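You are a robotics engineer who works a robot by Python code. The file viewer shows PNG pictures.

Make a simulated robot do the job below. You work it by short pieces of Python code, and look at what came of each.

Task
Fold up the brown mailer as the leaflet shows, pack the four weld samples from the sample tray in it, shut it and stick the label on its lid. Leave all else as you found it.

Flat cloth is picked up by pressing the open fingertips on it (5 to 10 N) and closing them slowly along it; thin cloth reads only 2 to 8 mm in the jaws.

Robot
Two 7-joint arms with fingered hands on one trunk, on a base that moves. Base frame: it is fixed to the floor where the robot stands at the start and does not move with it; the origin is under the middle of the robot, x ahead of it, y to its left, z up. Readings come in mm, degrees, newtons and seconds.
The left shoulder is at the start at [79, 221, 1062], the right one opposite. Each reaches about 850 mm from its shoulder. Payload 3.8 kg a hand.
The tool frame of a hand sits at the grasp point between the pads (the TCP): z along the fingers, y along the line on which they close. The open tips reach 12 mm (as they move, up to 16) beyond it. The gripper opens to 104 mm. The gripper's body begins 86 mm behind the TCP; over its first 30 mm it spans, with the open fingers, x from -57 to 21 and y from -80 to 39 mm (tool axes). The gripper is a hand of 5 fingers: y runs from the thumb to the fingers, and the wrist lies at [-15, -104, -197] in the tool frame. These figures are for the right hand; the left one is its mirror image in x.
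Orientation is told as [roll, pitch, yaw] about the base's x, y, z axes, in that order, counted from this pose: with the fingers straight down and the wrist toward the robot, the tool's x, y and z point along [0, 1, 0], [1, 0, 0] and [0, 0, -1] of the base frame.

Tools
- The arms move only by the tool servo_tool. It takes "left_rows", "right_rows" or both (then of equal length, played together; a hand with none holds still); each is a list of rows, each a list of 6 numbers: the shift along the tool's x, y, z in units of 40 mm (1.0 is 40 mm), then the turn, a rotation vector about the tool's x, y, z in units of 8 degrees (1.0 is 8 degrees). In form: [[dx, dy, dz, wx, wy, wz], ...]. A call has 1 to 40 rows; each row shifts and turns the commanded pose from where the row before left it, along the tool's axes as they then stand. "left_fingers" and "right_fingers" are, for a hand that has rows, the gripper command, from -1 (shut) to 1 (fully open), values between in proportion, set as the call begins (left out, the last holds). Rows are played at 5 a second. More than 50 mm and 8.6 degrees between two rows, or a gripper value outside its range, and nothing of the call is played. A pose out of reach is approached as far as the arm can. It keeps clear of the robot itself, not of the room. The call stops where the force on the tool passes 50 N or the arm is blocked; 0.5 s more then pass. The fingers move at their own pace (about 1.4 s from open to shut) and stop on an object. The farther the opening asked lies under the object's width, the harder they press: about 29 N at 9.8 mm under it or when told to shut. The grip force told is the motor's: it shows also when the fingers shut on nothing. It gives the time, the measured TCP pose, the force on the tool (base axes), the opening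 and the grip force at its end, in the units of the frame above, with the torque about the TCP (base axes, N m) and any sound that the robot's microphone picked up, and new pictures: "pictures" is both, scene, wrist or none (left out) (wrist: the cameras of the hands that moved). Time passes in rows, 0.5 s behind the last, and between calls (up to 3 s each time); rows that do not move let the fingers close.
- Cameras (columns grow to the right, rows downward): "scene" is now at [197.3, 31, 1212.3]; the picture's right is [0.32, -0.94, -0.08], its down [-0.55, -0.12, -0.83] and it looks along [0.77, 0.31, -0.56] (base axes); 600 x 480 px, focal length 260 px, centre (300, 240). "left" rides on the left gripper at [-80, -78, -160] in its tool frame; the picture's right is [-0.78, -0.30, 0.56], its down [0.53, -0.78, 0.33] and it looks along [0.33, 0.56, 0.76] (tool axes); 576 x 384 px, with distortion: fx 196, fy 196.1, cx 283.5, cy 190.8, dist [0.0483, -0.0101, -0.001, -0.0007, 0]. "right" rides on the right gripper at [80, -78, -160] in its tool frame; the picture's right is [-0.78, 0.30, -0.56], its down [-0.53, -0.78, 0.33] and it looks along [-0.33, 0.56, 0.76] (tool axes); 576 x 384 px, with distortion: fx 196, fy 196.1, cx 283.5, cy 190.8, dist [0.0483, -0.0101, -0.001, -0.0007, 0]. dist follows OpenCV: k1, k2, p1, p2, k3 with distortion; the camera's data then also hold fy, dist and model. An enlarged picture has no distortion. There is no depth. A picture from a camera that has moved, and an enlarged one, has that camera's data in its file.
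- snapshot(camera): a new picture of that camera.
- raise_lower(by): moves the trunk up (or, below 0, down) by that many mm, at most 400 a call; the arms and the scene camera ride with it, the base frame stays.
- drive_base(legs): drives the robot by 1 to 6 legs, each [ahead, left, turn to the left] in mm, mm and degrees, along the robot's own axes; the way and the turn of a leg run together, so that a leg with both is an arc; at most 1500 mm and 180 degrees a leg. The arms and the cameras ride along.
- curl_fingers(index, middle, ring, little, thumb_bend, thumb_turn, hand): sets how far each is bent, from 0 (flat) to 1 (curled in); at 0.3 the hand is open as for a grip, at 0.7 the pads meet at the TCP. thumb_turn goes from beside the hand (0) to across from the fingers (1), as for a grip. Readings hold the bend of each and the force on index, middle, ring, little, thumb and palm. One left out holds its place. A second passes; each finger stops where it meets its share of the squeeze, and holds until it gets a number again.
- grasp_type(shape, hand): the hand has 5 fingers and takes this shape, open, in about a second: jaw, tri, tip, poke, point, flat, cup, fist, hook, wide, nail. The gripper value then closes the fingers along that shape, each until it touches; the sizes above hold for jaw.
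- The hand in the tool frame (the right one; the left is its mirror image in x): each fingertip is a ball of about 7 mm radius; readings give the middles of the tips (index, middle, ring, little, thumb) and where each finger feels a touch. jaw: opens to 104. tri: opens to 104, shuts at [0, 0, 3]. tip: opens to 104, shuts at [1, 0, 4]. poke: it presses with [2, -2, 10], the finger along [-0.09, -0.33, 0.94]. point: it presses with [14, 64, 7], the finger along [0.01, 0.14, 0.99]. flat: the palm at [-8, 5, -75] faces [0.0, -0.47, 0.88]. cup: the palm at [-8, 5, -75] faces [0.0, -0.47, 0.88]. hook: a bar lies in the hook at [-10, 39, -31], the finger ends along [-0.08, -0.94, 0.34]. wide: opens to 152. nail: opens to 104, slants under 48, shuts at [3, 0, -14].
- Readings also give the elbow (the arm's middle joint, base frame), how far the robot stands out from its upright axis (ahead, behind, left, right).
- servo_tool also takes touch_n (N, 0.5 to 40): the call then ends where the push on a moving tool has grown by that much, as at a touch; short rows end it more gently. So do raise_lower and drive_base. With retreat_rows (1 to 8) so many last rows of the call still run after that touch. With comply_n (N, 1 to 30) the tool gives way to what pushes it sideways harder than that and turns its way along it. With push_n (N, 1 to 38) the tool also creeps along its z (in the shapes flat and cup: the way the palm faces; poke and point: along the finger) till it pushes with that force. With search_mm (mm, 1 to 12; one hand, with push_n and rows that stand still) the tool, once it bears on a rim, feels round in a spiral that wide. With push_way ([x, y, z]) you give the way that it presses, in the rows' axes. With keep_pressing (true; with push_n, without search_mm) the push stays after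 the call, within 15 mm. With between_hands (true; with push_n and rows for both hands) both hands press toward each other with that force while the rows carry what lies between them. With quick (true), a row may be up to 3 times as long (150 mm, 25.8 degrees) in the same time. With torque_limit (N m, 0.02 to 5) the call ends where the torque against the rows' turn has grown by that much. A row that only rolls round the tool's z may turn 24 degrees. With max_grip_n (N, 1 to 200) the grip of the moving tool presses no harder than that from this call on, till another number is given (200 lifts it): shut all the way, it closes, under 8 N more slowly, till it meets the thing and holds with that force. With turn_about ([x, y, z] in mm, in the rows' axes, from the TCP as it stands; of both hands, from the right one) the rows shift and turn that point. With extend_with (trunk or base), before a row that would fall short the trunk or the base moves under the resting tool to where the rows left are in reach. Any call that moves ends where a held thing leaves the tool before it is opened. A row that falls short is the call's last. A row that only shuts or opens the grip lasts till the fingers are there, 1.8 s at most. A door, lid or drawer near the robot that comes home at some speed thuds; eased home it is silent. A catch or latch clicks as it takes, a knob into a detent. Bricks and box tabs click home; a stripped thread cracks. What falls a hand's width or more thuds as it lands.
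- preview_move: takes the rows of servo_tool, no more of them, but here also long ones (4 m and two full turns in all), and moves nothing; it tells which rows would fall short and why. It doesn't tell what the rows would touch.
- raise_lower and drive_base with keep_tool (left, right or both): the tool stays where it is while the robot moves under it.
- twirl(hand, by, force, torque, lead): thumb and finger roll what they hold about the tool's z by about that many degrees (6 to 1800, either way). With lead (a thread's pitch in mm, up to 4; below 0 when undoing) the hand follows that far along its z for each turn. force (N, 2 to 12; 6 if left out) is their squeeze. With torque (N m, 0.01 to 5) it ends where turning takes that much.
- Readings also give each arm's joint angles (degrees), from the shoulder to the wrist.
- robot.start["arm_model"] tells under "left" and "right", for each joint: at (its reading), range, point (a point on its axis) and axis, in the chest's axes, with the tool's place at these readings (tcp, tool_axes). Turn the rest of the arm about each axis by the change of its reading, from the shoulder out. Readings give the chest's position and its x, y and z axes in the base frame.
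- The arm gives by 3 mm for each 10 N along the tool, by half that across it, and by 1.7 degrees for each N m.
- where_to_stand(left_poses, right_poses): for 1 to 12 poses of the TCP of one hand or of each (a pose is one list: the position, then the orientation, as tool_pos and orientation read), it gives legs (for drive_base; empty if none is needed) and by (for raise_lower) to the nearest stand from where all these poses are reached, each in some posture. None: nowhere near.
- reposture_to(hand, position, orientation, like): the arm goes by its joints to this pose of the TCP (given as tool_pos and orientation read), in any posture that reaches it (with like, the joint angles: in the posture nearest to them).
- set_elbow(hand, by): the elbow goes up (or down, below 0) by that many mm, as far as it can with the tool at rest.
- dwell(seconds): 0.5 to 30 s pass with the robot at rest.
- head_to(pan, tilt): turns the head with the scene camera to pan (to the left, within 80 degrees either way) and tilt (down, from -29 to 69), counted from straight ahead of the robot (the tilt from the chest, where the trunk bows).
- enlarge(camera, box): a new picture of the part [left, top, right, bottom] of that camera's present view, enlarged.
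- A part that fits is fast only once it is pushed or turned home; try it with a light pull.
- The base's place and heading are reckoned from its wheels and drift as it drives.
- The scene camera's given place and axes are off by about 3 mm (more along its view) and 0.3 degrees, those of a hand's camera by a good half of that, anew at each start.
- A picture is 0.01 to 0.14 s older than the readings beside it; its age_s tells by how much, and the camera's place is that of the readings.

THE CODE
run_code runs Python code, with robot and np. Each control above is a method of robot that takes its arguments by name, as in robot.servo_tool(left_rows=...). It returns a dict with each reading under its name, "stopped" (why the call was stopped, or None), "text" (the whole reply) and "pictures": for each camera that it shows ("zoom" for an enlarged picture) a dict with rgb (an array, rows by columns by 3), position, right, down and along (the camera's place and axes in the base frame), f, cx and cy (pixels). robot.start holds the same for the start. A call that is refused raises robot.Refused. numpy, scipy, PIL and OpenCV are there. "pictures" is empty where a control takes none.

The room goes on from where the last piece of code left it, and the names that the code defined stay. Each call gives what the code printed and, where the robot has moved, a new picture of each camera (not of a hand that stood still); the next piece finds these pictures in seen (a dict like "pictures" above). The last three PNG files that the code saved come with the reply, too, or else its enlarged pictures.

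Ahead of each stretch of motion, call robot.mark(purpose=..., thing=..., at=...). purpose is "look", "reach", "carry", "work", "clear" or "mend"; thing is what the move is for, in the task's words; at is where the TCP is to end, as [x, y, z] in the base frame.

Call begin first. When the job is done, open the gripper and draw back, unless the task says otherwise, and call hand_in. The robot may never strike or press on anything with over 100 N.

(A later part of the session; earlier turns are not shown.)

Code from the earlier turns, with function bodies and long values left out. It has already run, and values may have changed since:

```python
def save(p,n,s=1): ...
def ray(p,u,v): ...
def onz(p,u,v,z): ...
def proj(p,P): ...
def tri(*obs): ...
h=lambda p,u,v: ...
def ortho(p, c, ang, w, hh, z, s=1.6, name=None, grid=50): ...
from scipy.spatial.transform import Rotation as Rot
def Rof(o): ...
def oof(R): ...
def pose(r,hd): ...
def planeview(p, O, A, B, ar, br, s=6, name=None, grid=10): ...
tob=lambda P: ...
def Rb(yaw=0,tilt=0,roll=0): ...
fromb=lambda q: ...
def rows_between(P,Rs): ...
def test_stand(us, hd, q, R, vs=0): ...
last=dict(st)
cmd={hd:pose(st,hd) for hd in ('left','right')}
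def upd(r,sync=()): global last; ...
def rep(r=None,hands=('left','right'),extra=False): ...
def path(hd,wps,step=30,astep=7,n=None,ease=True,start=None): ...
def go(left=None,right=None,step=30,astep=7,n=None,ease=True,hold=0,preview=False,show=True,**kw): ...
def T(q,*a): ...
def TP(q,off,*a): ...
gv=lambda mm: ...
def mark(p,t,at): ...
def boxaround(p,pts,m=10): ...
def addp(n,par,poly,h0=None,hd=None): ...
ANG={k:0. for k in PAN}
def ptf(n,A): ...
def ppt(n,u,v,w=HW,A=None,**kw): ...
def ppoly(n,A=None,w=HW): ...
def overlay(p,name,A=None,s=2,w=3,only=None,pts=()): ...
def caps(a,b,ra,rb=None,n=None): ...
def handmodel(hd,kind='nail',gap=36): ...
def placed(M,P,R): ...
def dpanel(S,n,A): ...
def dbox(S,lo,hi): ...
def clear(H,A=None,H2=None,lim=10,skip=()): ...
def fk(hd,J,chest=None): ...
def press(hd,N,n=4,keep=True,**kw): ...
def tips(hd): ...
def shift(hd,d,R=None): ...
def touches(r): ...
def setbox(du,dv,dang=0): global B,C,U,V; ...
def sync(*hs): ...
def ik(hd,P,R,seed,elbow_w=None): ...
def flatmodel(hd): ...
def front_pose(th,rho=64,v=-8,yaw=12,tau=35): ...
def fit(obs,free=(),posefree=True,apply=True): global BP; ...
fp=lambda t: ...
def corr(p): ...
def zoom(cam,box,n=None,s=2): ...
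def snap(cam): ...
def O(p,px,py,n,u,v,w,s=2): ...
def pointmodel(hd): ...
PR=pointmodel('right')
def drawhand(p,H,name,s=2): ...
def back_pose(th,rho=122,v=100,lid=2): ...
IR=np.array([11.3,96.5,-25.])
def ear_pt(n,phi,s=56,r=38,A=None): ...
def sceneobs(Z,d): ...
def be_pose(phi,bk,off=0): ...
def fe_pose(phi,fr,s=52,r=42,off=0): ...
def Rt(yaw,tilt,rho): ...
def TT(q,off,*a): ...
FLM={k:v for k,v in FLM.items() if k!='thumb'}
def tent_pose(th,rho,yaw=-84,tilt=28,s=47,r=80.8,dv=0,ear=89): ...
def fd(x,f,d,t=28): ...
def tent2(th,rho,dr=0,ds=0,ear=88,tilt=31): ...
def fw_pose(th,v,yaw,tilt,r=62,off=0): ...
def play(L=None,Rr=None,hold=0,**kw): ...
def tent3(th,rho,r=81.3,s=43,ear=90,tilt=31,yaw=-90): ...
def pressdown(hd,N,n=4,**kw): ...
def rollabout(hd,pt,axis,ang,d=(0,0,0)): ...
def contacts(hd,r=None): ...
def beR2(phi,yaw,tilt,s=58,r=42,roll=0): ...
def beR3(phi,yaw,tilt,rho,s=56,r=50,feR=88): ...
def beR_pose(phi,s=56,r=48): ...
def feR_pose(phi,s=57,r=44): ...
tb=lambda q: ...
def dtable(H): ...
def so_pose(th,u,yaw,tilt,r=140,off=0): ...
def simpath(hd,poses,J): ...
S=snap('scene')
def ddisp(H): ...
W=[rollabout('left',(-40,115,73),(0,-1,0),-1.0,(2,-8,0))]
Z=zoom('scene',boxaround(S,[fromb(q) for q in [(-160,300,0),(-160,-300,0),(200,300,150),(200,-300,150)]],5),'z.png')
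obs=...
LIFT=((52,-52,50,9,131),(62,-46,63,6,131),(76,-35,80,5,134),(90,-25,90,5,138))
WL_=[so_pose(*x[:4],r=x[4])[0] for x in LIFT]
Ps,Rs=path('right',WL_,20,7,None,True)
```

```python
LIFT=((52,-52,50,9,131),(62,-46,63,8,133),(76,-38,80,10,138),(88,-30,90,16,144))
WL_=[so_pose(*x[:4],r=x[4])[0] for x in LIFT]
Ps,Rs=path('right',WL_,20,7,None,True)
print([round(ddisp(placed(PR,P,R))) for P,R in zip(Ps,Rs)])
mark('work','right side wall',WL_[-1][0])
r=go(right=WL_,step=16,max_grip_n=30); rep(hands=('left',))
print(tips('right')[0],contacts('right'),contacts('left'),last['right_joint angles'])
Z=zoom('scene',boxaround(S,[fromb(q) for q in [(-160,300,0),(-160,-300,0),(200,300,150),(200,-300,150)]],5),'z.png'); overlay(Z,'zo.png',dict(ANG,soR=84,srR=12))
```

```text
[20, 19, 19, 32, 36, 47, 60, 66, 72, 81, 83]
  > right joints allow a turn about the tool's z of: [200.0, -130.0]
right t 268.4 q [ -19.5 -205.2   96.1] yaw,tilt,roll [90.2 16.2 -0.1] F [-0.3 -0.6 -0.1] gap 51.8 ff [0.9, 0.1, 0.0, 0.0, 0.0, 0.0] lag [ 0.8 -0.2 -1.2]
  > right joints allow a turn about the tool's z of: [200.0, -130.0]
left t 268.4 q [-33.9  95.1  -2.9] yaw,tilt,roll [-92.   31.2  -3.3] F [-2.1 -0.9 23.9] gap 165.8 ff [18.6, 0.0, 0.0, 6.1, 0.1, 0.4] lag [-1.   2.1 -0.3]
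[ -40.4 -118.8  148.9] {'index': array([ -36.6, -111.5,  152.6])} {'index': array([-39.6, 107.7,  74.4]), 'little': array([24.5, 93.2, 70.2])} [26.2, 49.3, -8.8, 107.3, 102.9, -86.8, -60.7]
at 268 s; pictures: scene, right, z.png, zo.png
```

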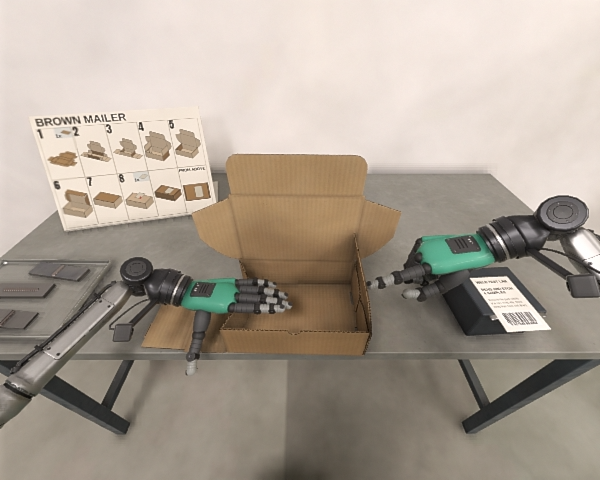

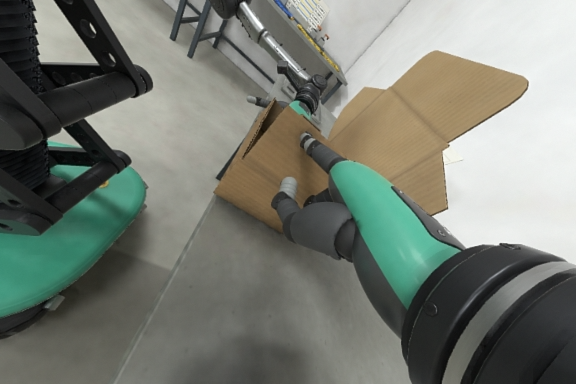

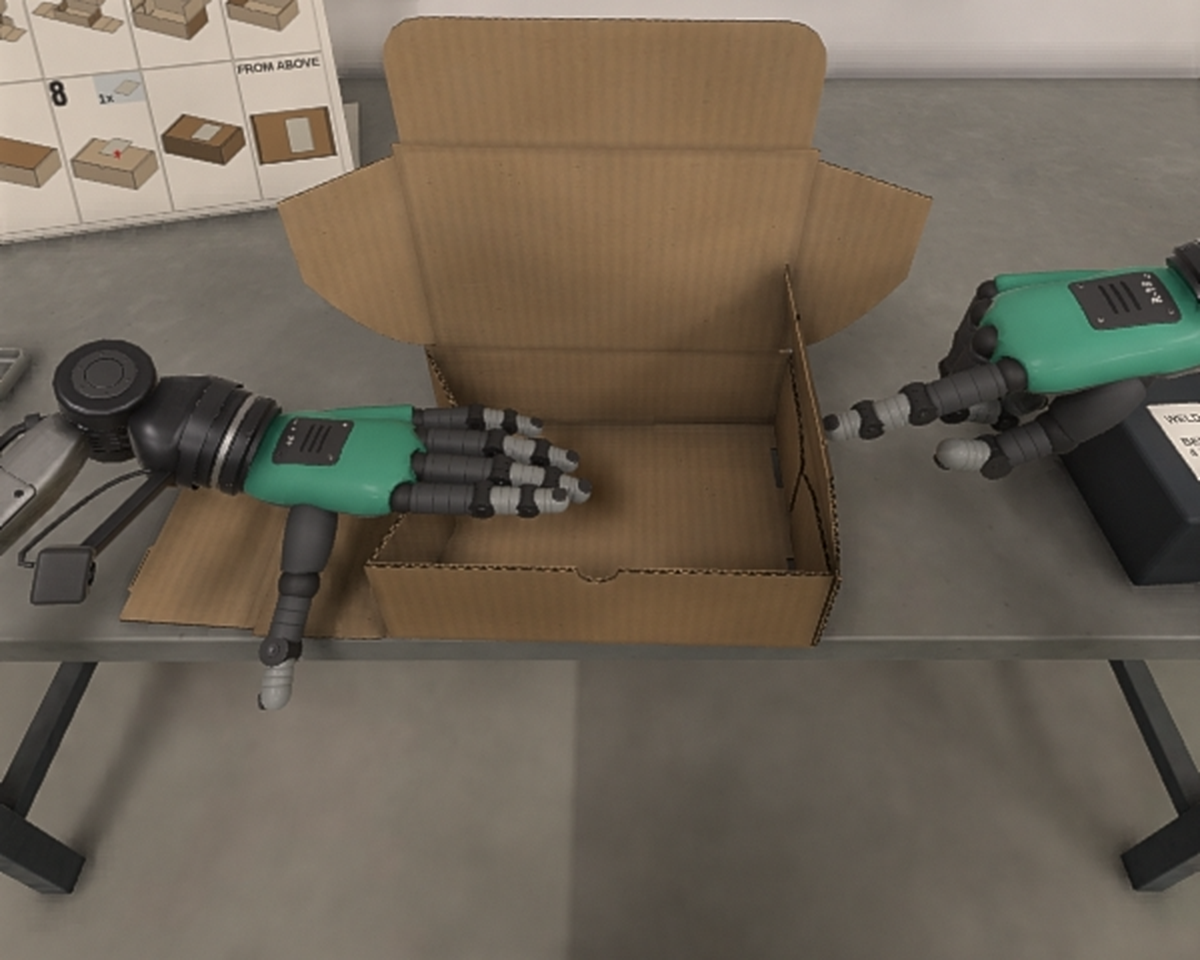

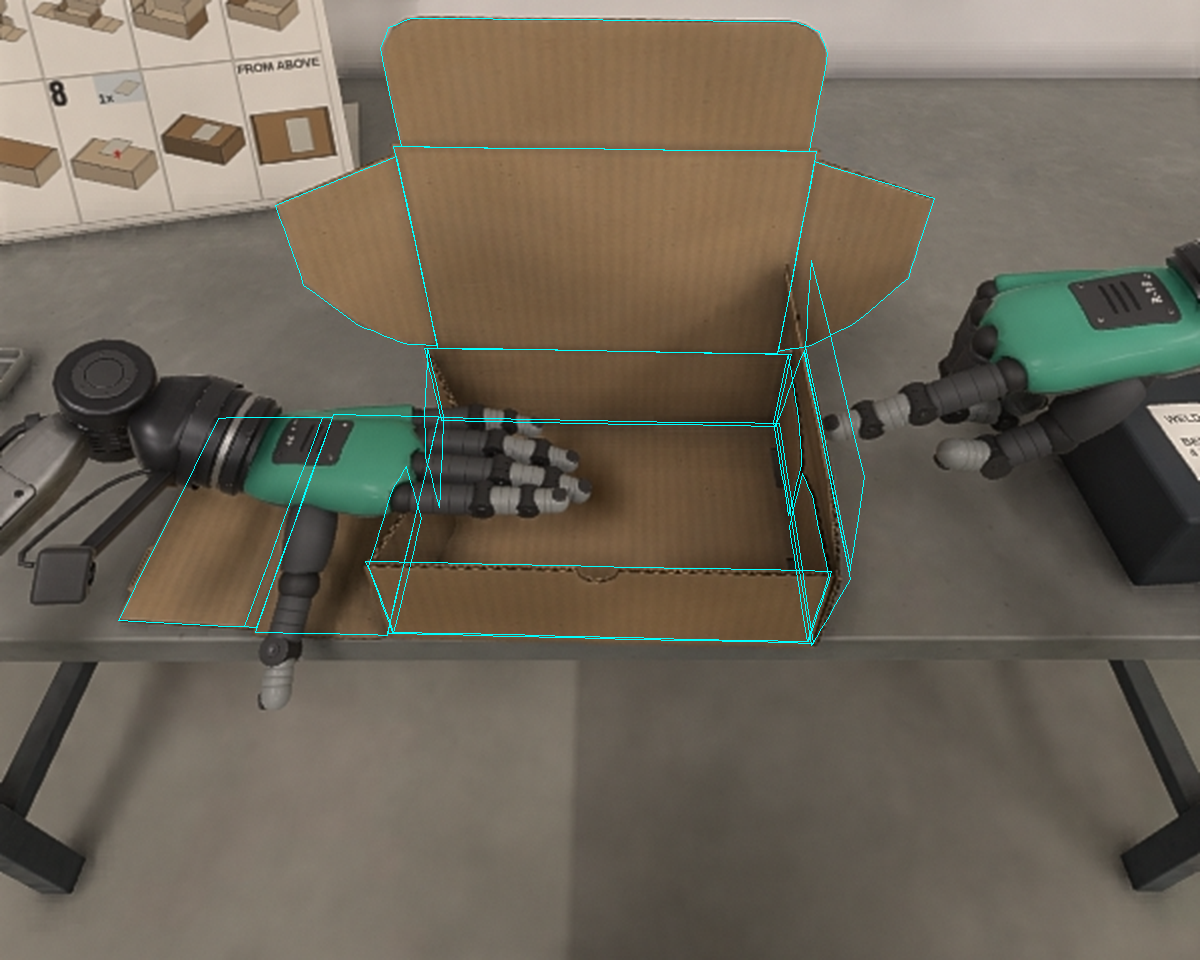

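```python
mark('work','right inner wall',cmd['right'][0])
r=upd(robot.curl_fingers(hand='right',index=0.37,middle=0.37,ring=0.37,little=0.37,thumb_bend=0.6,thumb_turn=1.0)); rep(r,('right',),extra=True)
if max(abs(np.array(last['right_bend'][:4])-0.37))>0.06:
    r=upd(robot.curl_fingers(hand='right',index=0.37,middle=0.37,ring=0.37,little=0.37)); rep(r,('right',),extra=True)
print(tips('right'),contacts('left'),last['left_finger forces'])
Z=zoom('scene',boxaround(S,[fromb(q) for q in [(-160,300,0),(-160,-300,0),(200,300,150),(200,-300,150)]],5),'z.png')
```

```text
right t 269.6 q [ -20.  -205.4   96.2] yaw,tilt,roll [90.1 16.3 -0.1] F [-0.8 -0.5  1. ] gap 51.3 ff [0.6, 0.0, 0.1, 0.0, 0.0, 0.0] lag [ 1.3  0.1 -1.3]
   tips [[1.6, 47.7, 5.0], [-9.3, 12.5, -12.0], [-25.7, 8.2, -17.7], [-39.5, 3.1, -29.2], [0.2, -18.4, 2.2]] bend [0.37, 0.73, 0.74, 0.77, 0.5, 1.0] 
   J [26.0, 49.4, -8.6, 107.4, 103.0, -86.8, -60.8] elbow [-299.2 -452.3  153.6]
right t 271.1 q [ -20.  -205.4   96.4] yaw,tilt,roll [90.1 16.3 -0.2] F [-0.  -0.6  0.1] gap 56.0 ff [0.0, 0.6, 0.0, 0.0, 0.0, 0.1] lag [ 1.3  0.1 -1.5]
   tips [[6.6, 50.1, 3.7], [-14.1, 56.5, -2.5], [-27.0, 44.5, -0.9], [-37.1, 25.1, -15.6], [-0.5, -21.0, 2.6]] bend [0.37, 0.33, 0.42, 0.6, 0.61, 1.0] 
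   J [26.0, 49.4, -8.6, 107.4, 103.1, -86.8, -60.8] elbow [-301.5 -452.4  154.6]
[[ -26.7 -156.3  106.9]
 [  -6.  -151.8  114.7]
 [   6.9 -162.9  109.8]
 [  17.  -185.6  118.5]
 [ -19.5 -224.8   88. ]] {'index': array([-39.6, 107.8,  74. ]), 'little': array([24.2, 92.6, 69. ])} [18.4, 0.1, 0.0, 6.6, 0.0, 0.3]
at 271 s; pictures: scene, right, z.png
```

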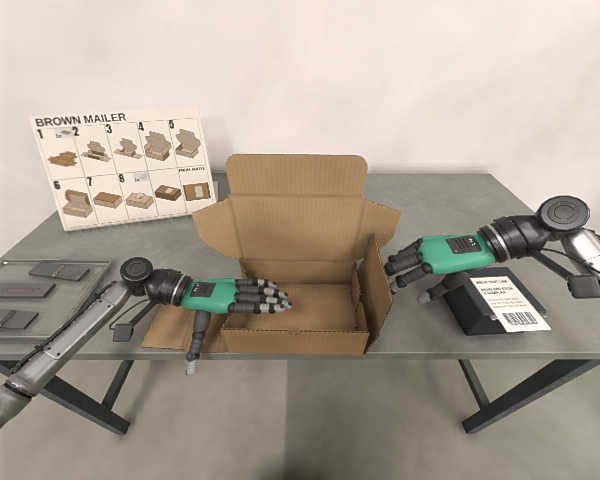

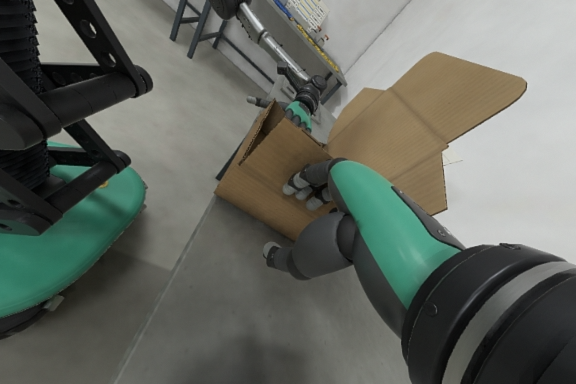

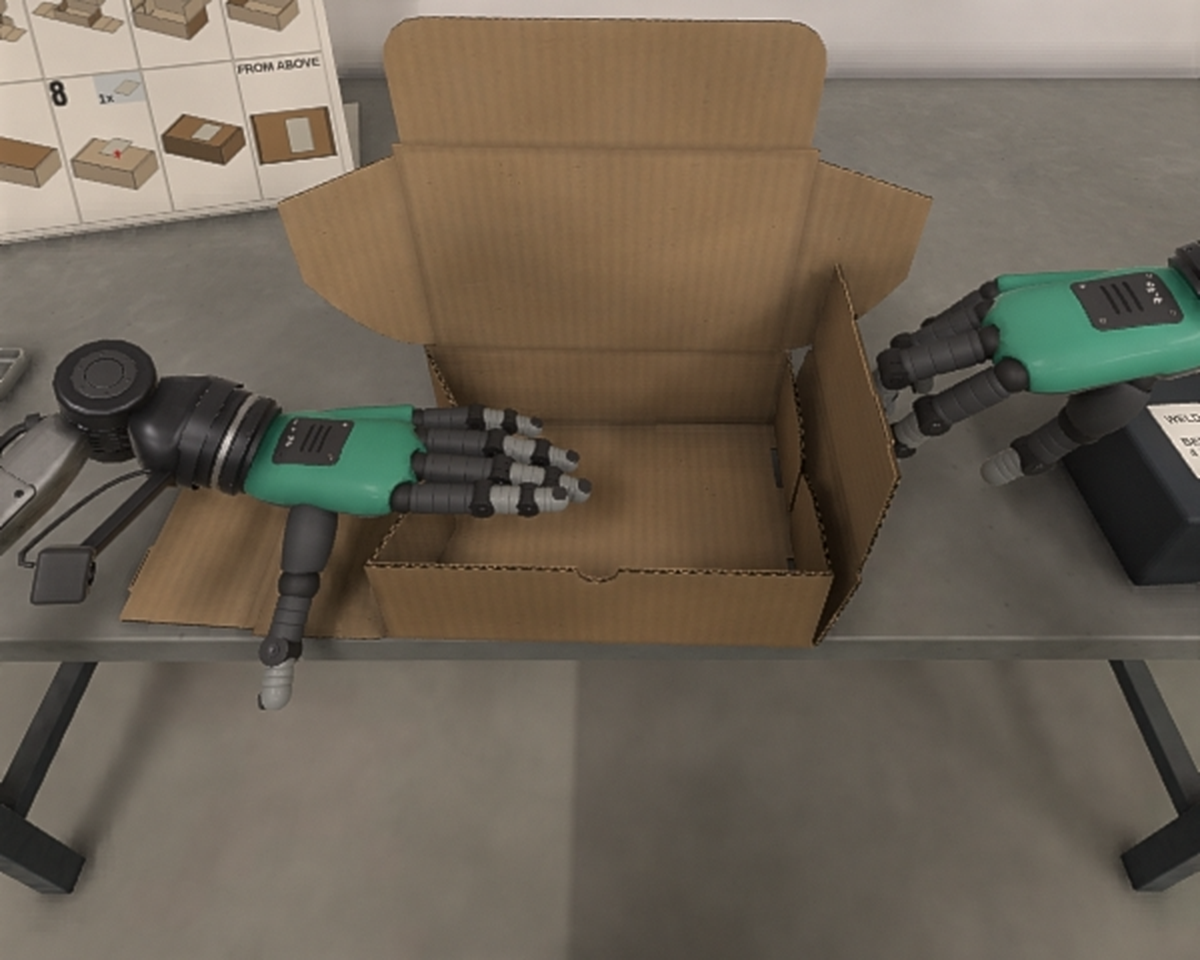

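```python
FP=np.array([-10,50,4.]); THR=np.array([0,-21,2.6])
UF=-8
W=[TP((UF,v,w),FP,90,t) for v,w,t in ((-138,126,23),(-123,133,26),(-104,131,28),(-82,116,28),(-71.5,94,28))]
JM=handmodel('right','jaw',57); JM={k:v+np.array([0,14.5,0,0])*(k in('thumb','index','others')) for k,v in JM.items()}
for (P,R),(a,b) in zip(W,((0,0),(5,5),(15,15),(30,30),(44,43))):
    A=dict(ANG,soR=90,srR=a,siR=b); print(tob(P+R@THR).round(),clear(placed(JM,P,R),A,placed(FLM,*pose(last,'left')),lim=8))
go(right=W,step=13,preview=True)
mark('work','right inner wall',W[-1][0])
r=go(right=W,step=13,hold=1); rep(hands=('left',))
print(tips('right'),contacts('right'),contacts('left'),last['right_bend'])
Z=zoom('scene',boxaround(S,[fromb(q) for q in [(-120,40,0),(-120,-220,0),(100,40,150),(100,-220,150)]],5),'z.png'); overlay(Z,'zo.png',dict(ANG,soR=90,srR=44,siR=43))
Zr=zoom('right',[130,80,430,280],'zr.png')
```

```text
[ -18. -204.  100.] [(5, 'index', 'siR'), (5, 'others', 'siR')]
[ -18. -187.  103.] [(-1, 'index', 'siR'), (-1, 'others', 'siR')]
[ -18. -167.   99.] [(-3, 'others', 'siR'), (-2, 'index', 'siR')]
[ -18. -145.   84.] [(-2, 'others', 'siR'), (-1, 'index', 'siR')]
[ -18. -135.   62.] [(-2, 'others', 'siR'), (-1, 'index', 'siR'), (2, 'thumb', 'soR'), (4, 'thumb', 'feR'), (6, 'thumb', 'srR')]
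10 rows: every row is in reach
right fingertips at the last pose, as now bent (base frame): [[552.0, 252.0, 895.0], [564.0, 248.0, 896.0], [585.0, 257.0, 899.0], [601.0, 236.0, 901.0], [569.0, 192.0, 862.0]]
  > right joints allow a turn about the tool's z of: [140.0, -140.0]
right t 274.2 q [ -18.5 -116.1   76.4] yaw,tilt,roll [90.1 28.4 -0.1] F [0.1 1.7 2.9] gap 53.5 ff [3.1, 0.0, 0.0, 0.1, 0.3, 0.0] lag [ 0.5 -1.4 -2.3]
  > right joints allow a turn about the tool's z of: [140.0, -140.0]
left t 274.2 q [-33.9  95.3  -3. ] yaw,tilt,roll [-92.2  31.2  -3.3] F [-2.3 -1.6 23.1] gap 166.2 ff [18.3, 0.0, 0.1, 6.6, 0.0, 0.3] lag [-1.   1.9 -0.2]
[[ -25.8  -73.4   94.7]
 [  -5.5  -67.5  101.5]
 [   8.4  -71.8  100.5]
 [  23.6  -79.3  114.7]
 [ -18.7 -133.9   63.2]] {'index': array([-25. , -72.8,  89. ]), 'thumb': array([ -18.4, -126.3,   64.2])} {'index': array([-39.1, 107.4,  73.9]), 'little': array([25.2, 93.7, 69.2])} [0.39, 0.34, 0.37, 0.38, 0.5, 1.0]
at 274 s; pictures: scene, right, z.png, zo.png, zr.png
```

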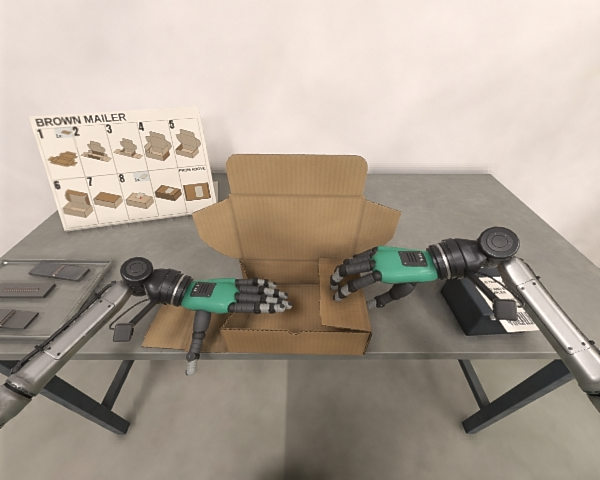

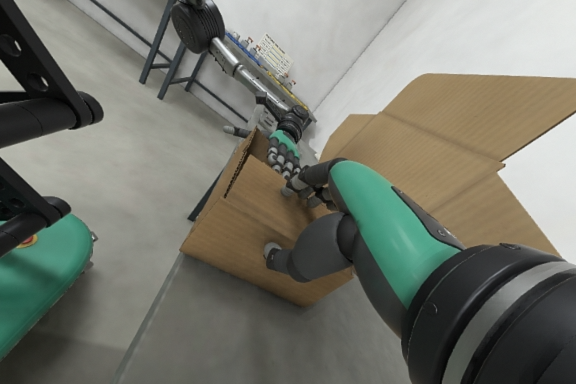

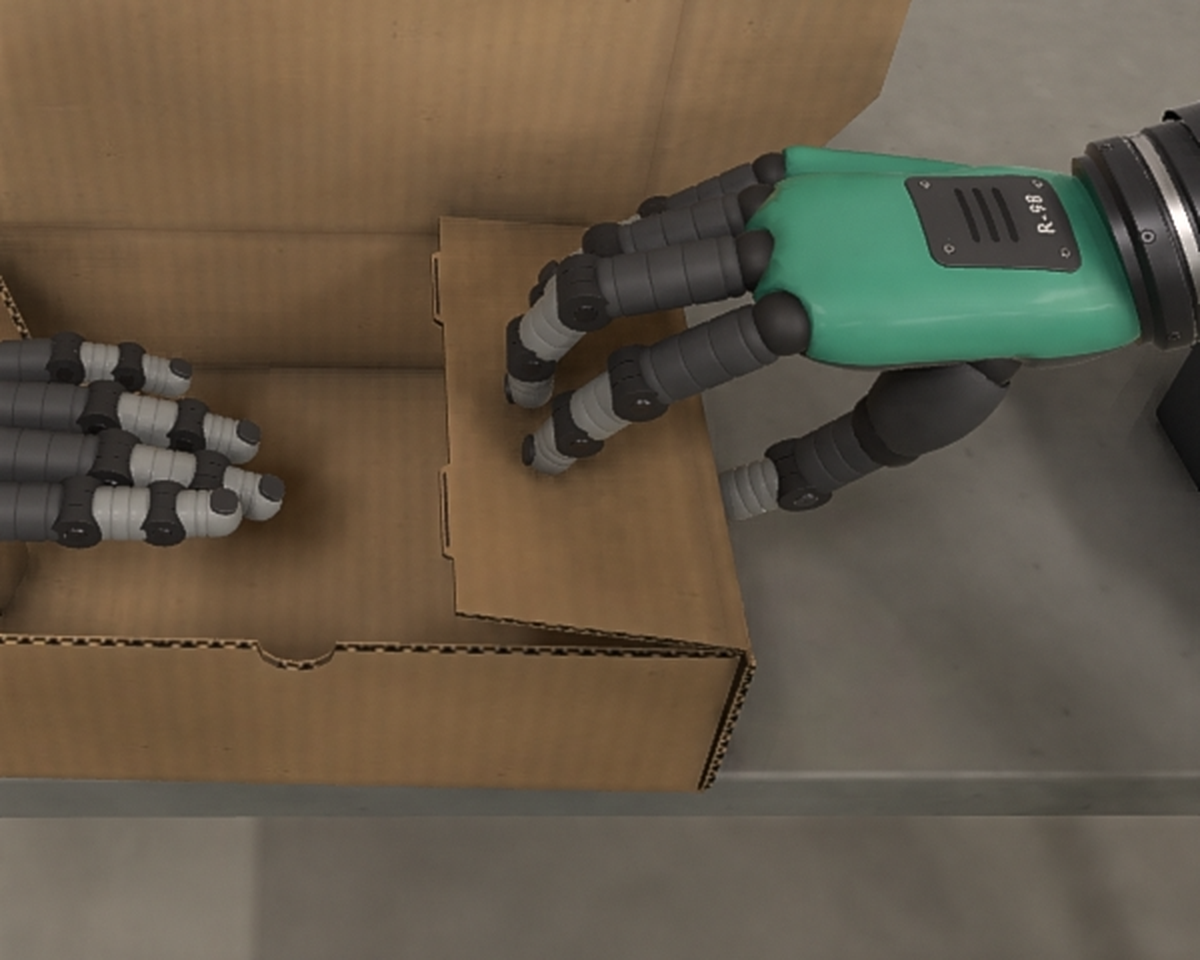

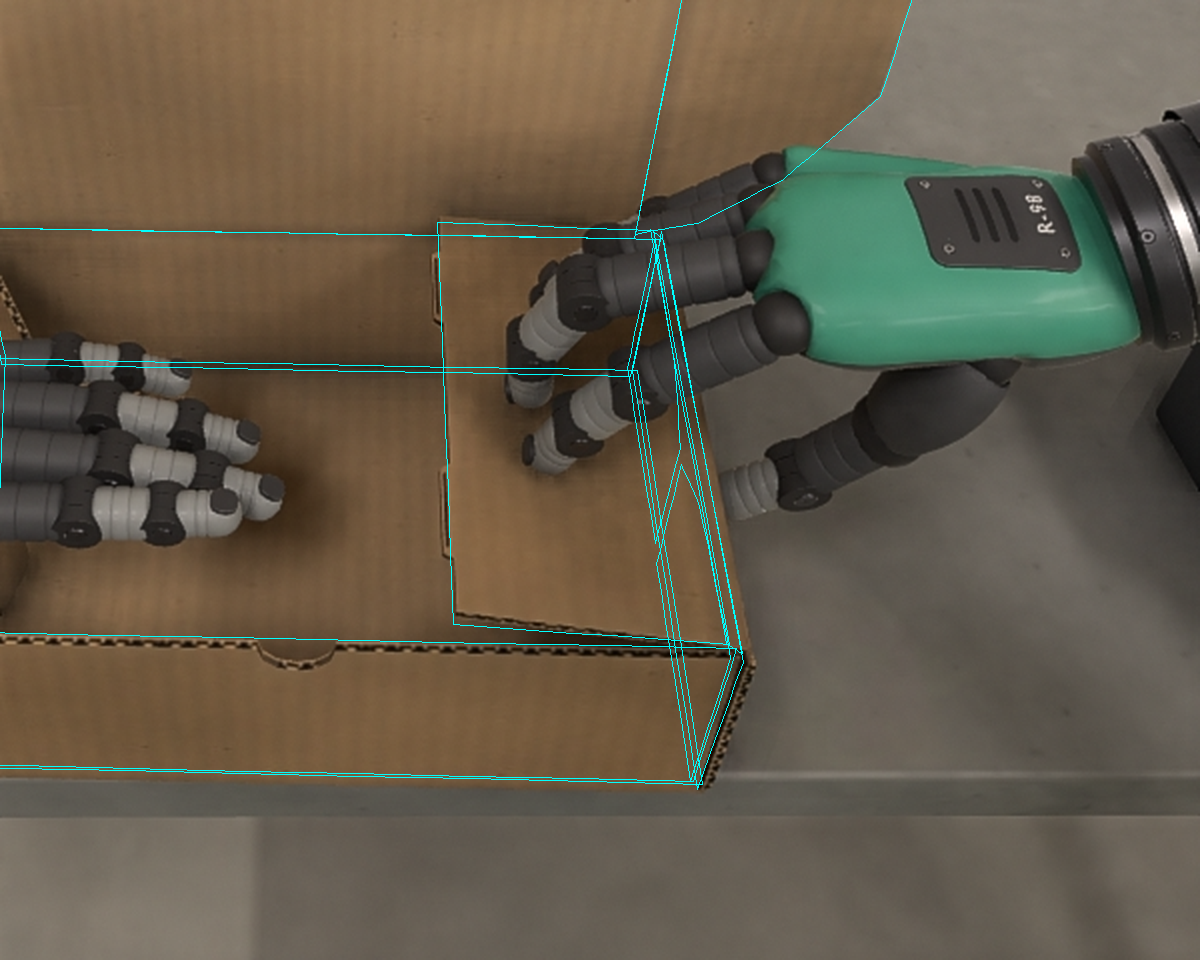

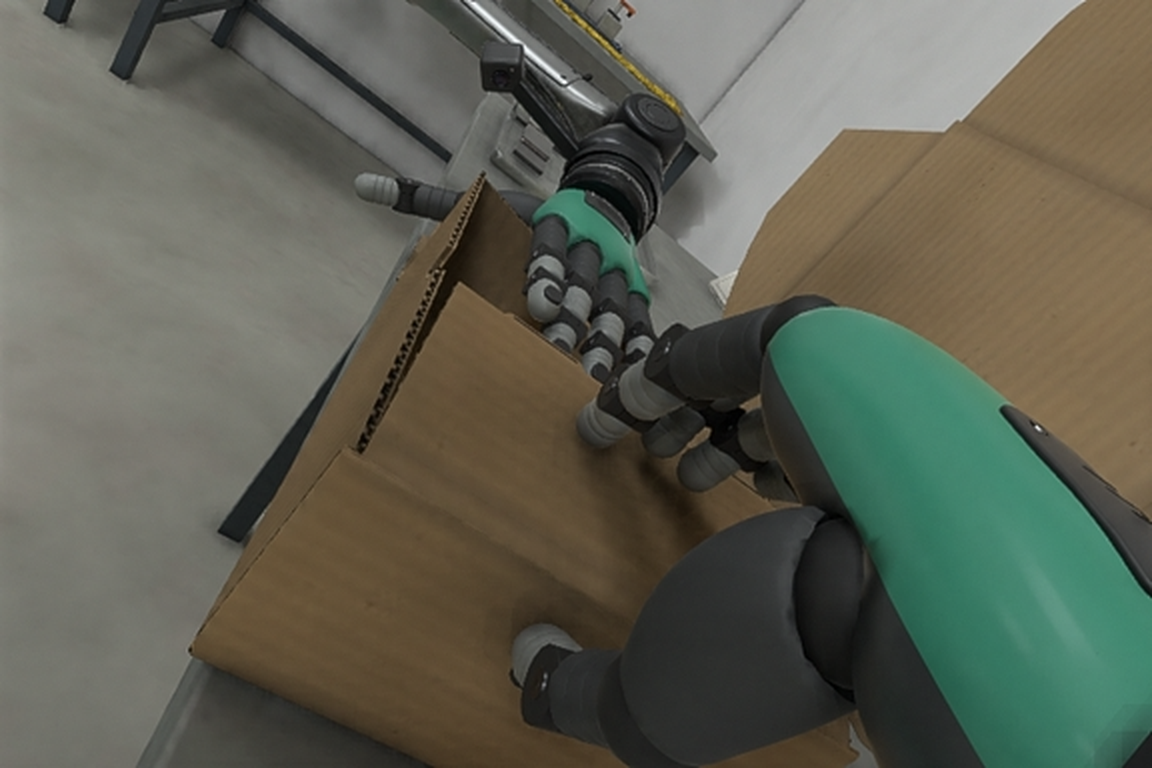

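```python
W=[TP((-18,-134.5,w),THR,90,t) for w,t in ((60,18),(55,7),(47,-3))]
mark('work','right inner wall',W[-1][0])
r=go(right=W,step=8,astep=4,hold=1,touch_n=12); rep(hands=('left',))
print(tips('right'),contacts('right'),contacts('left'),last['right_bend'])
Z=zoom('scene',boxaround(S,[fromb(q) for q in [(-120,40,0),(-120,-220,0),(100,40,150),(100,-220,150)]],5),'z.png')
Zr=zoom('right',[130,80,430,280],'zr.png')
```

```text
STOPPED stopped in row 2 (right hand): the held thing left the tool; the commanded pose is now the measured one
  > right joints allow a turn about the tool's z of: [200.0, -140.0]
  > stopped in row 2 (right hand): the held thing left the tool; the commanded pose is now the measured one
right t 275.1 q [ -18.  -115.5   74.6] yaw,tilt,roll [90.3 27.7 -0.6] F [ 1.1 -0.5  2.4] gap 60.0 ff [2.1, 0.0, 0.0, 0.0, 0.2, 0.0] lag [0. 0. 0.]
STOPPED stopped in row 2 (right hand): the held thing left the tool; the commanded pose is now the measured one
  > right joints allow a turn about the tool's z of: [200.0, -140.0]
  > stopped in row 2 (right hand): the held thing left the tool; the commanded pose is now the measured one
left t 275.1 q [-33.8  95.   -3. ] yaw,tilt,roll [-92.1  31.2  -3.3] F [-2.9 -1.9 23.2] gap 166.2 ff [18.3, 0.0, 0.0, 6.4, 0.0, 0.3] lag [-1.   2.2 -0.2]
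[[ -25.4  -66.2   98. ]
 [  -5.1  -66.6   99.2]
 [   8.8  -70.9   98.4]
 [  23.9  -78.2  112.8]
 [ -18.8 -132.7   62.5]] {'index': array([-24.9, -65.7,  92. ])} {'index': array([-39.5, 108.2,  74.9]), 'little': array([24.9, 92.8, 68.7])} [0.35, 0.34, 0.37, 0.38, 0.58, 1.0]
at 275 s; pictures: scene, z.png, zr.png
```

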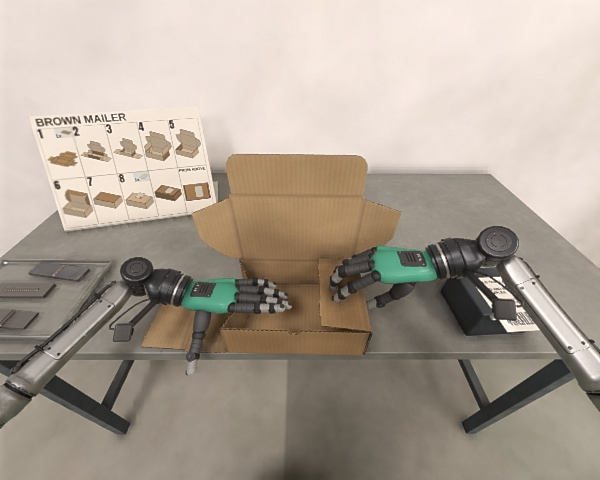

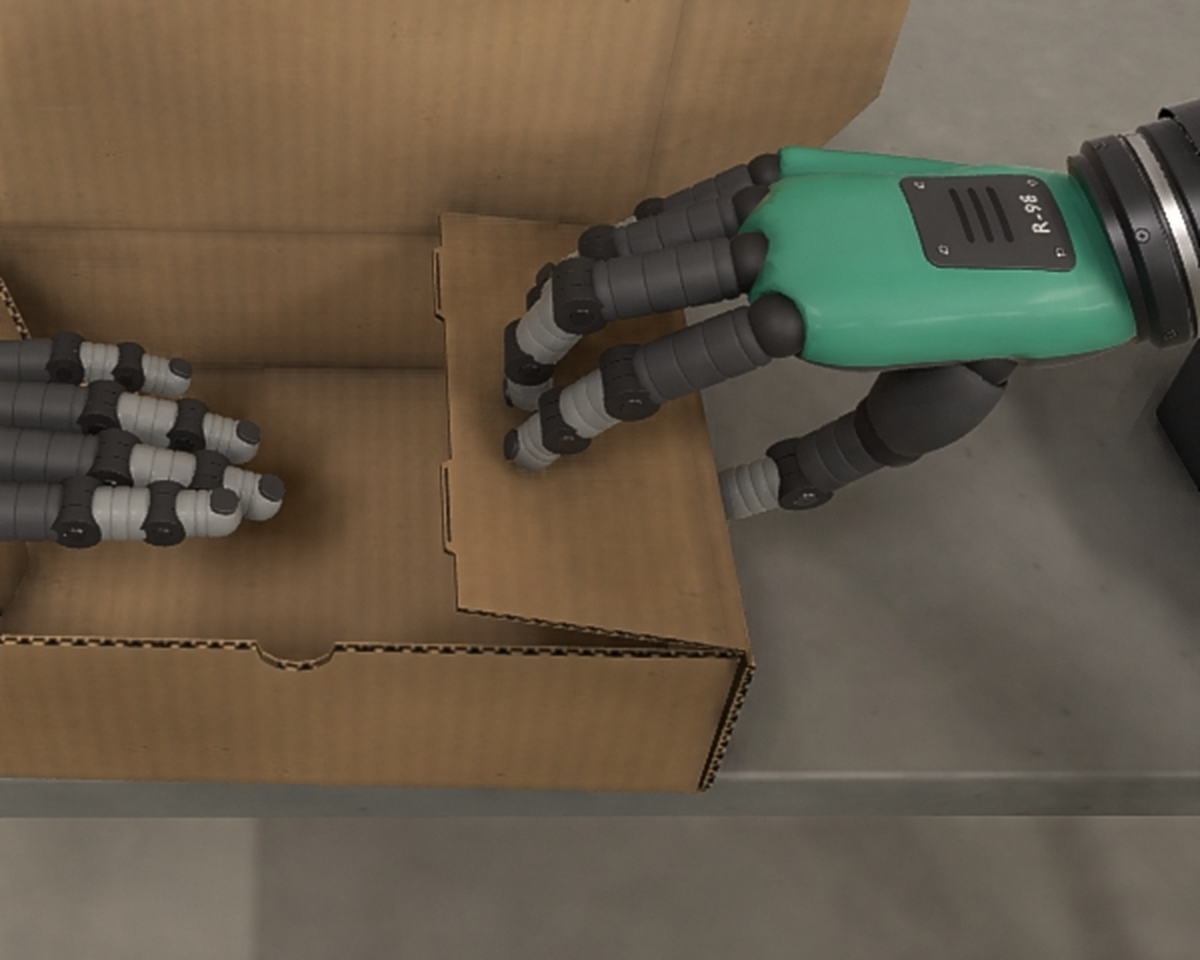

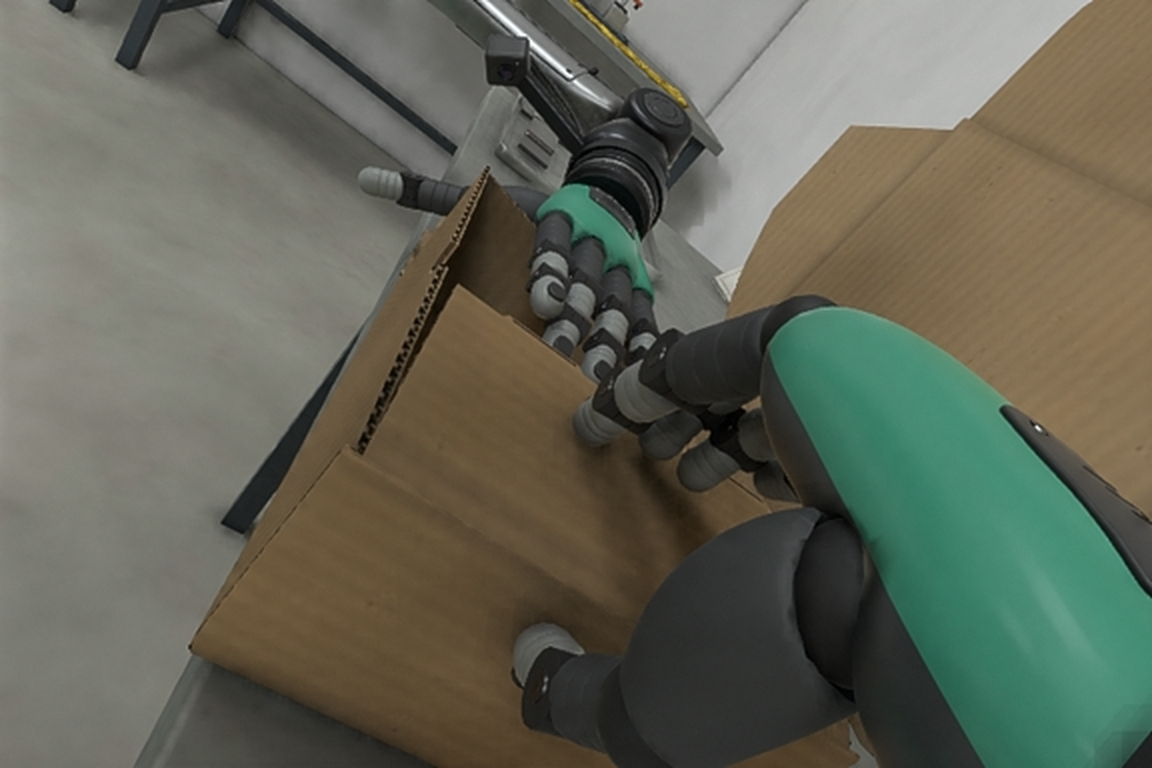

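```python
def gothru(hd,W,tries=4,**kw):
    """resume after a false 'held thing left' stop"""
    for k in range(tries):
        r=go(**{hd:W},**kw)
        if not(r['stopped'] and 'held thing' in r['stopped']): return r
        P,R=cmd[hd]
        d=[np.linalg.norm(P-w[0])/10+np.degrees(Rot.from_matrix(R.T@w[1]).magnitude())/4 for w in W]
        i=int(np.argmin(d))
        if i+1<len(W):
            seg=np.linalg.norm(W[i][0]-W[i+1][0])/10+np.degrees(Rot.from_matrix(W[i][1].T@W[i+1][1]).magnitude())/4
            if d[i+1]<seg: i+=1
        W=W[i:]
    return r
W=[TP((-18,-133.5,w),THR,90,t) for w,t in ((60,18),(55,7),(47,-3))]
r=gothru('right',W,step=8,astep=4,hold=1,touch_n=12); rep(hands=('left',))
print(tips('right'),contacts('right'),contacts('left'),last['right_bend'])
Z=zoom('scene',boxaround(S,[fromb(q) for q in [(-120,40,0),(-120,-220,0),(100,40,150),(100,-220,150)]],5),'z.png')
Zr=zoom('right',[130,80,430,280],'zr.png')
```

```text
STOPPED stopped in row 2 (right hand): the held thing left the tool; the commanded pose is now the measured one
  > right joints allow a turn about the tool's z of: [140.0, -140.0]
  > stopped in row 2 (right hand): the held thing left the tool; the commanded pose is now the measured one
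right t 276.2 q [ -18.7 -115.1   75.9] yaw,tilt,roll [90.3 28.  -0.3] F [-0.4 -0.5  1.5] gap 60.8 ff [0.7, 1.0, 0.1, 0.1, 0.0, 0.0] lag [0. 0. 0.]
STOPPED stopped in row 9 (left hand): the held thing left the tool; the commanded pose is now the measured one
  > right joints allow a turn about the tool's z of: [110.0, -150.0]
  > stopped in row 9 (left hand): the held thing left the tool; the commanded pose is now the measured one
right t 278.5 q [ -17.5 -113.4   55.3] yaw,tilt,roll [90.   1.8 -0.2] F [0.5 0.3 0.9] gap 53.4 ff [1.6, 0.0, 0.1, 0.1, 0.0, 0.0] lag [0. 0. 0.]
  > right joints allow a turn about the tool's z of: [110.0, -150.0]
right t 279.7 q [ -19.  -111.6   48.1] yaw,tilt,roll [90.  -3.1  0.3] F [0.4 1.  1.6] gap 56.3 ff [2.1, 0.0, 0.0, 0.1, 0.8, 0.0] lag [ 1.  -0.8  0.4]
  > right joints allow a turn about the tool's z of: [110.0, -150.0]
left t 279.7 q [-35.5  95.2  -3.7] yaw,tilt,roll [-92.7  31.1  -2.7] F [-2.5 -3.2 24.7] gap 164.8 ff [16.9, 0.1, 0.1, 9.2, 0.1, 0.0] lag [0.7 2.  0.5]
[[ -25.9  -63.6   40.3]
 [  -7.2  -61.5   42. ]
 [   8.   -60.4   45. ]
 [  23.3  -60.2   61.2]
 [ -17.7 -133.4   49.4]] {'index': array([-25.5, -67.1,  37.5]), 'thumb': array([ -18.4, -126.7,   50.2])} {'index': array([-43.5, 108. ,  73.1]), 'little': array([22.3, 91.7, 67.2])} [0.37, 0.36, 0.37, 0.38, 0.5, 1.0]
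at 281 s; pictures: scene, right, z.png, zr.png
```

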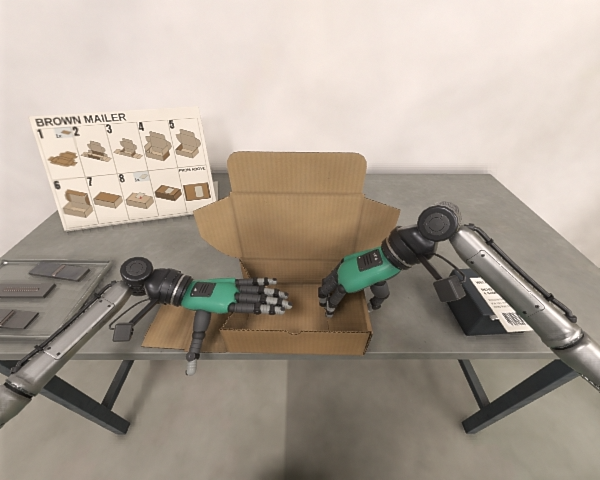

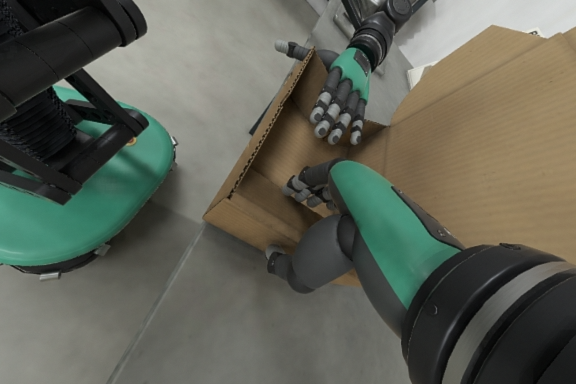

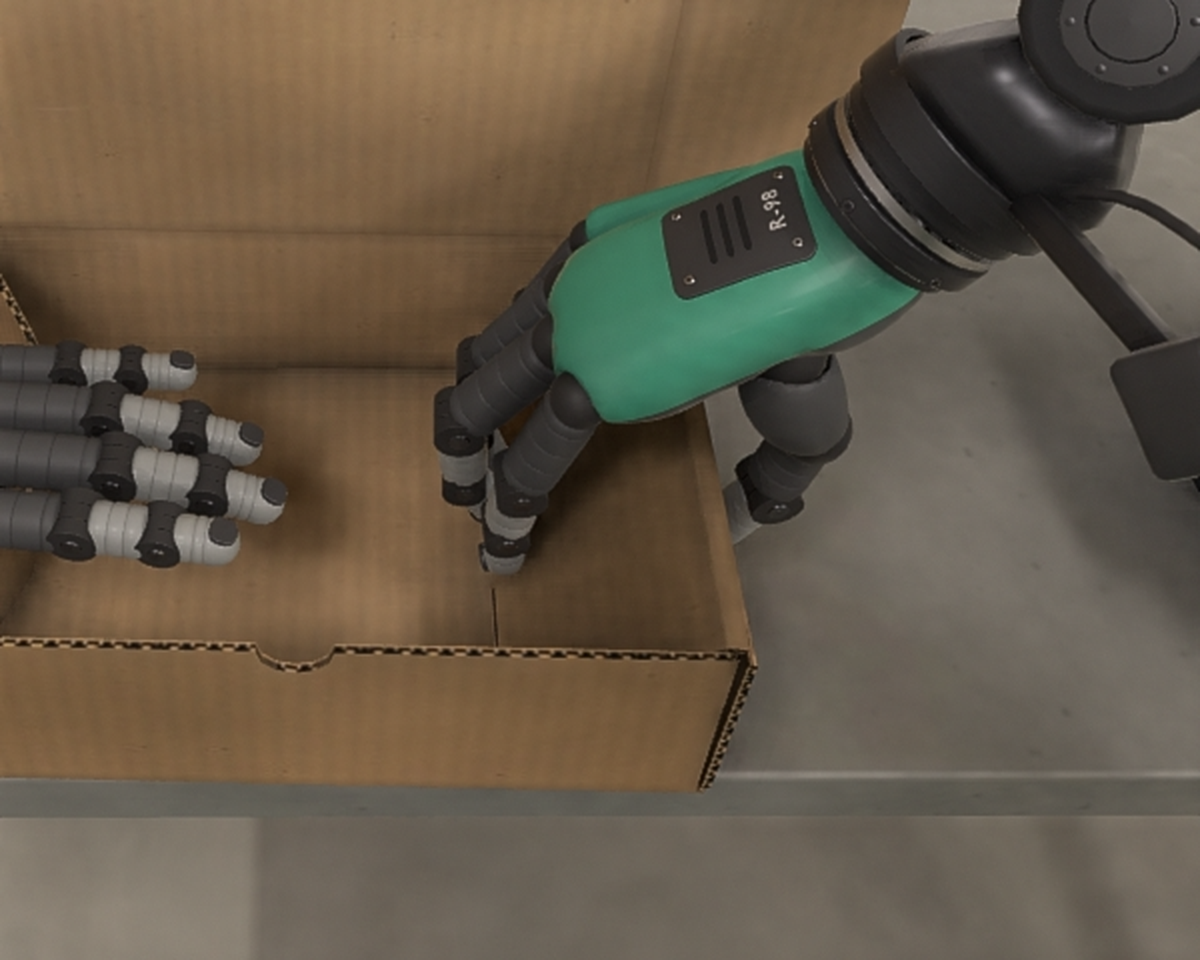

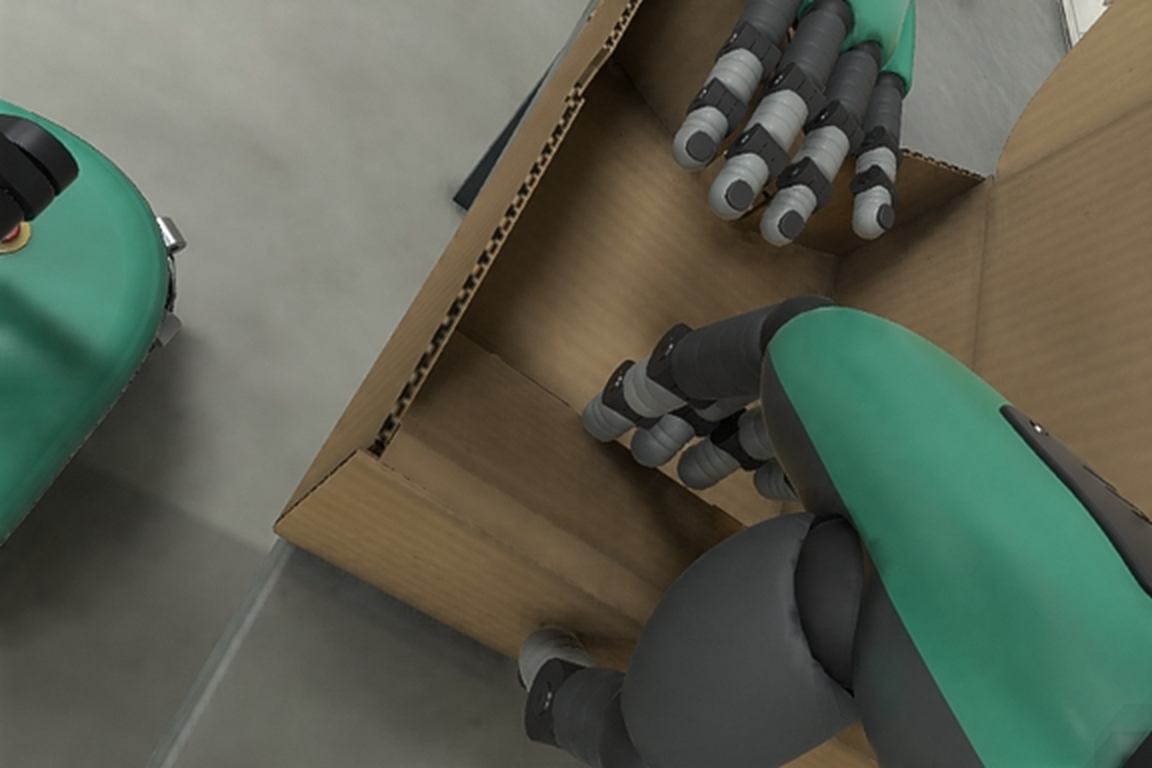

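```python
r=upd(robot.curl_fingers(hand='right',index=0.78,middle=0.78,ring=0.78,little=0.7)); rep(r,('right','left'),extra=False)
print(last['right_bend'],tips('right'),contacts('right'),contacts('left'))
print([l for l in r['text'].split('\n') if 'sound' in l.lower() or 'click' in l.lower()])
Z=zoom('scene',boxaround(S,[fromb(q) for q in [(-120,40,0),(-120,-220,0),(100,40,150),(100,-220,150)]],5),'z.png')
Zr=zoom('right',[130,80,430,280],'zr.png')
```

```text
right t 284.1 q [ -18.1 -111.5   47.4] yaw,tilt,roll [90.2 -3.2  0.3] F [1.9 0.4 1.2] gap 45.7 ff [0.0, 0.0, 2.8, 0.1, 2.2, 0.0] lag [ 0.1 -0.9  1.1]
left t 284.1 q [-33.   96.   -3.4] yaw,tilt,roll [-92.   31.3  -3.4] F [-2.1 -0.2 23.3] gap 155.8 ff [16.1, 0.0, 0.0, 7.2, 0.0, 0.0] lag [-1.9  1.1  0.2]
[0.45, 0.49, 0.65, 0.68, 0.5, 1.0] [[ -24.4  -74.3   40.2]
 [  -6.5  -78.5   42. ]
 [  13.   -96.5   48.9]
 [  24.5  -99.3   58.4]
 [ -17.3 -133.4   51.9]] {'ring': array([ 14.8, -99.5,  44. ]), 'thumb': array([ -18.1, -126.9,   51.4])} {'index': array([-39.2, 109.2,  74.3]), 'little': array([20.6, 88.6, 66. ])}
[]
at 285 s; pictures: scene, right, left, z.png, zr.png
```

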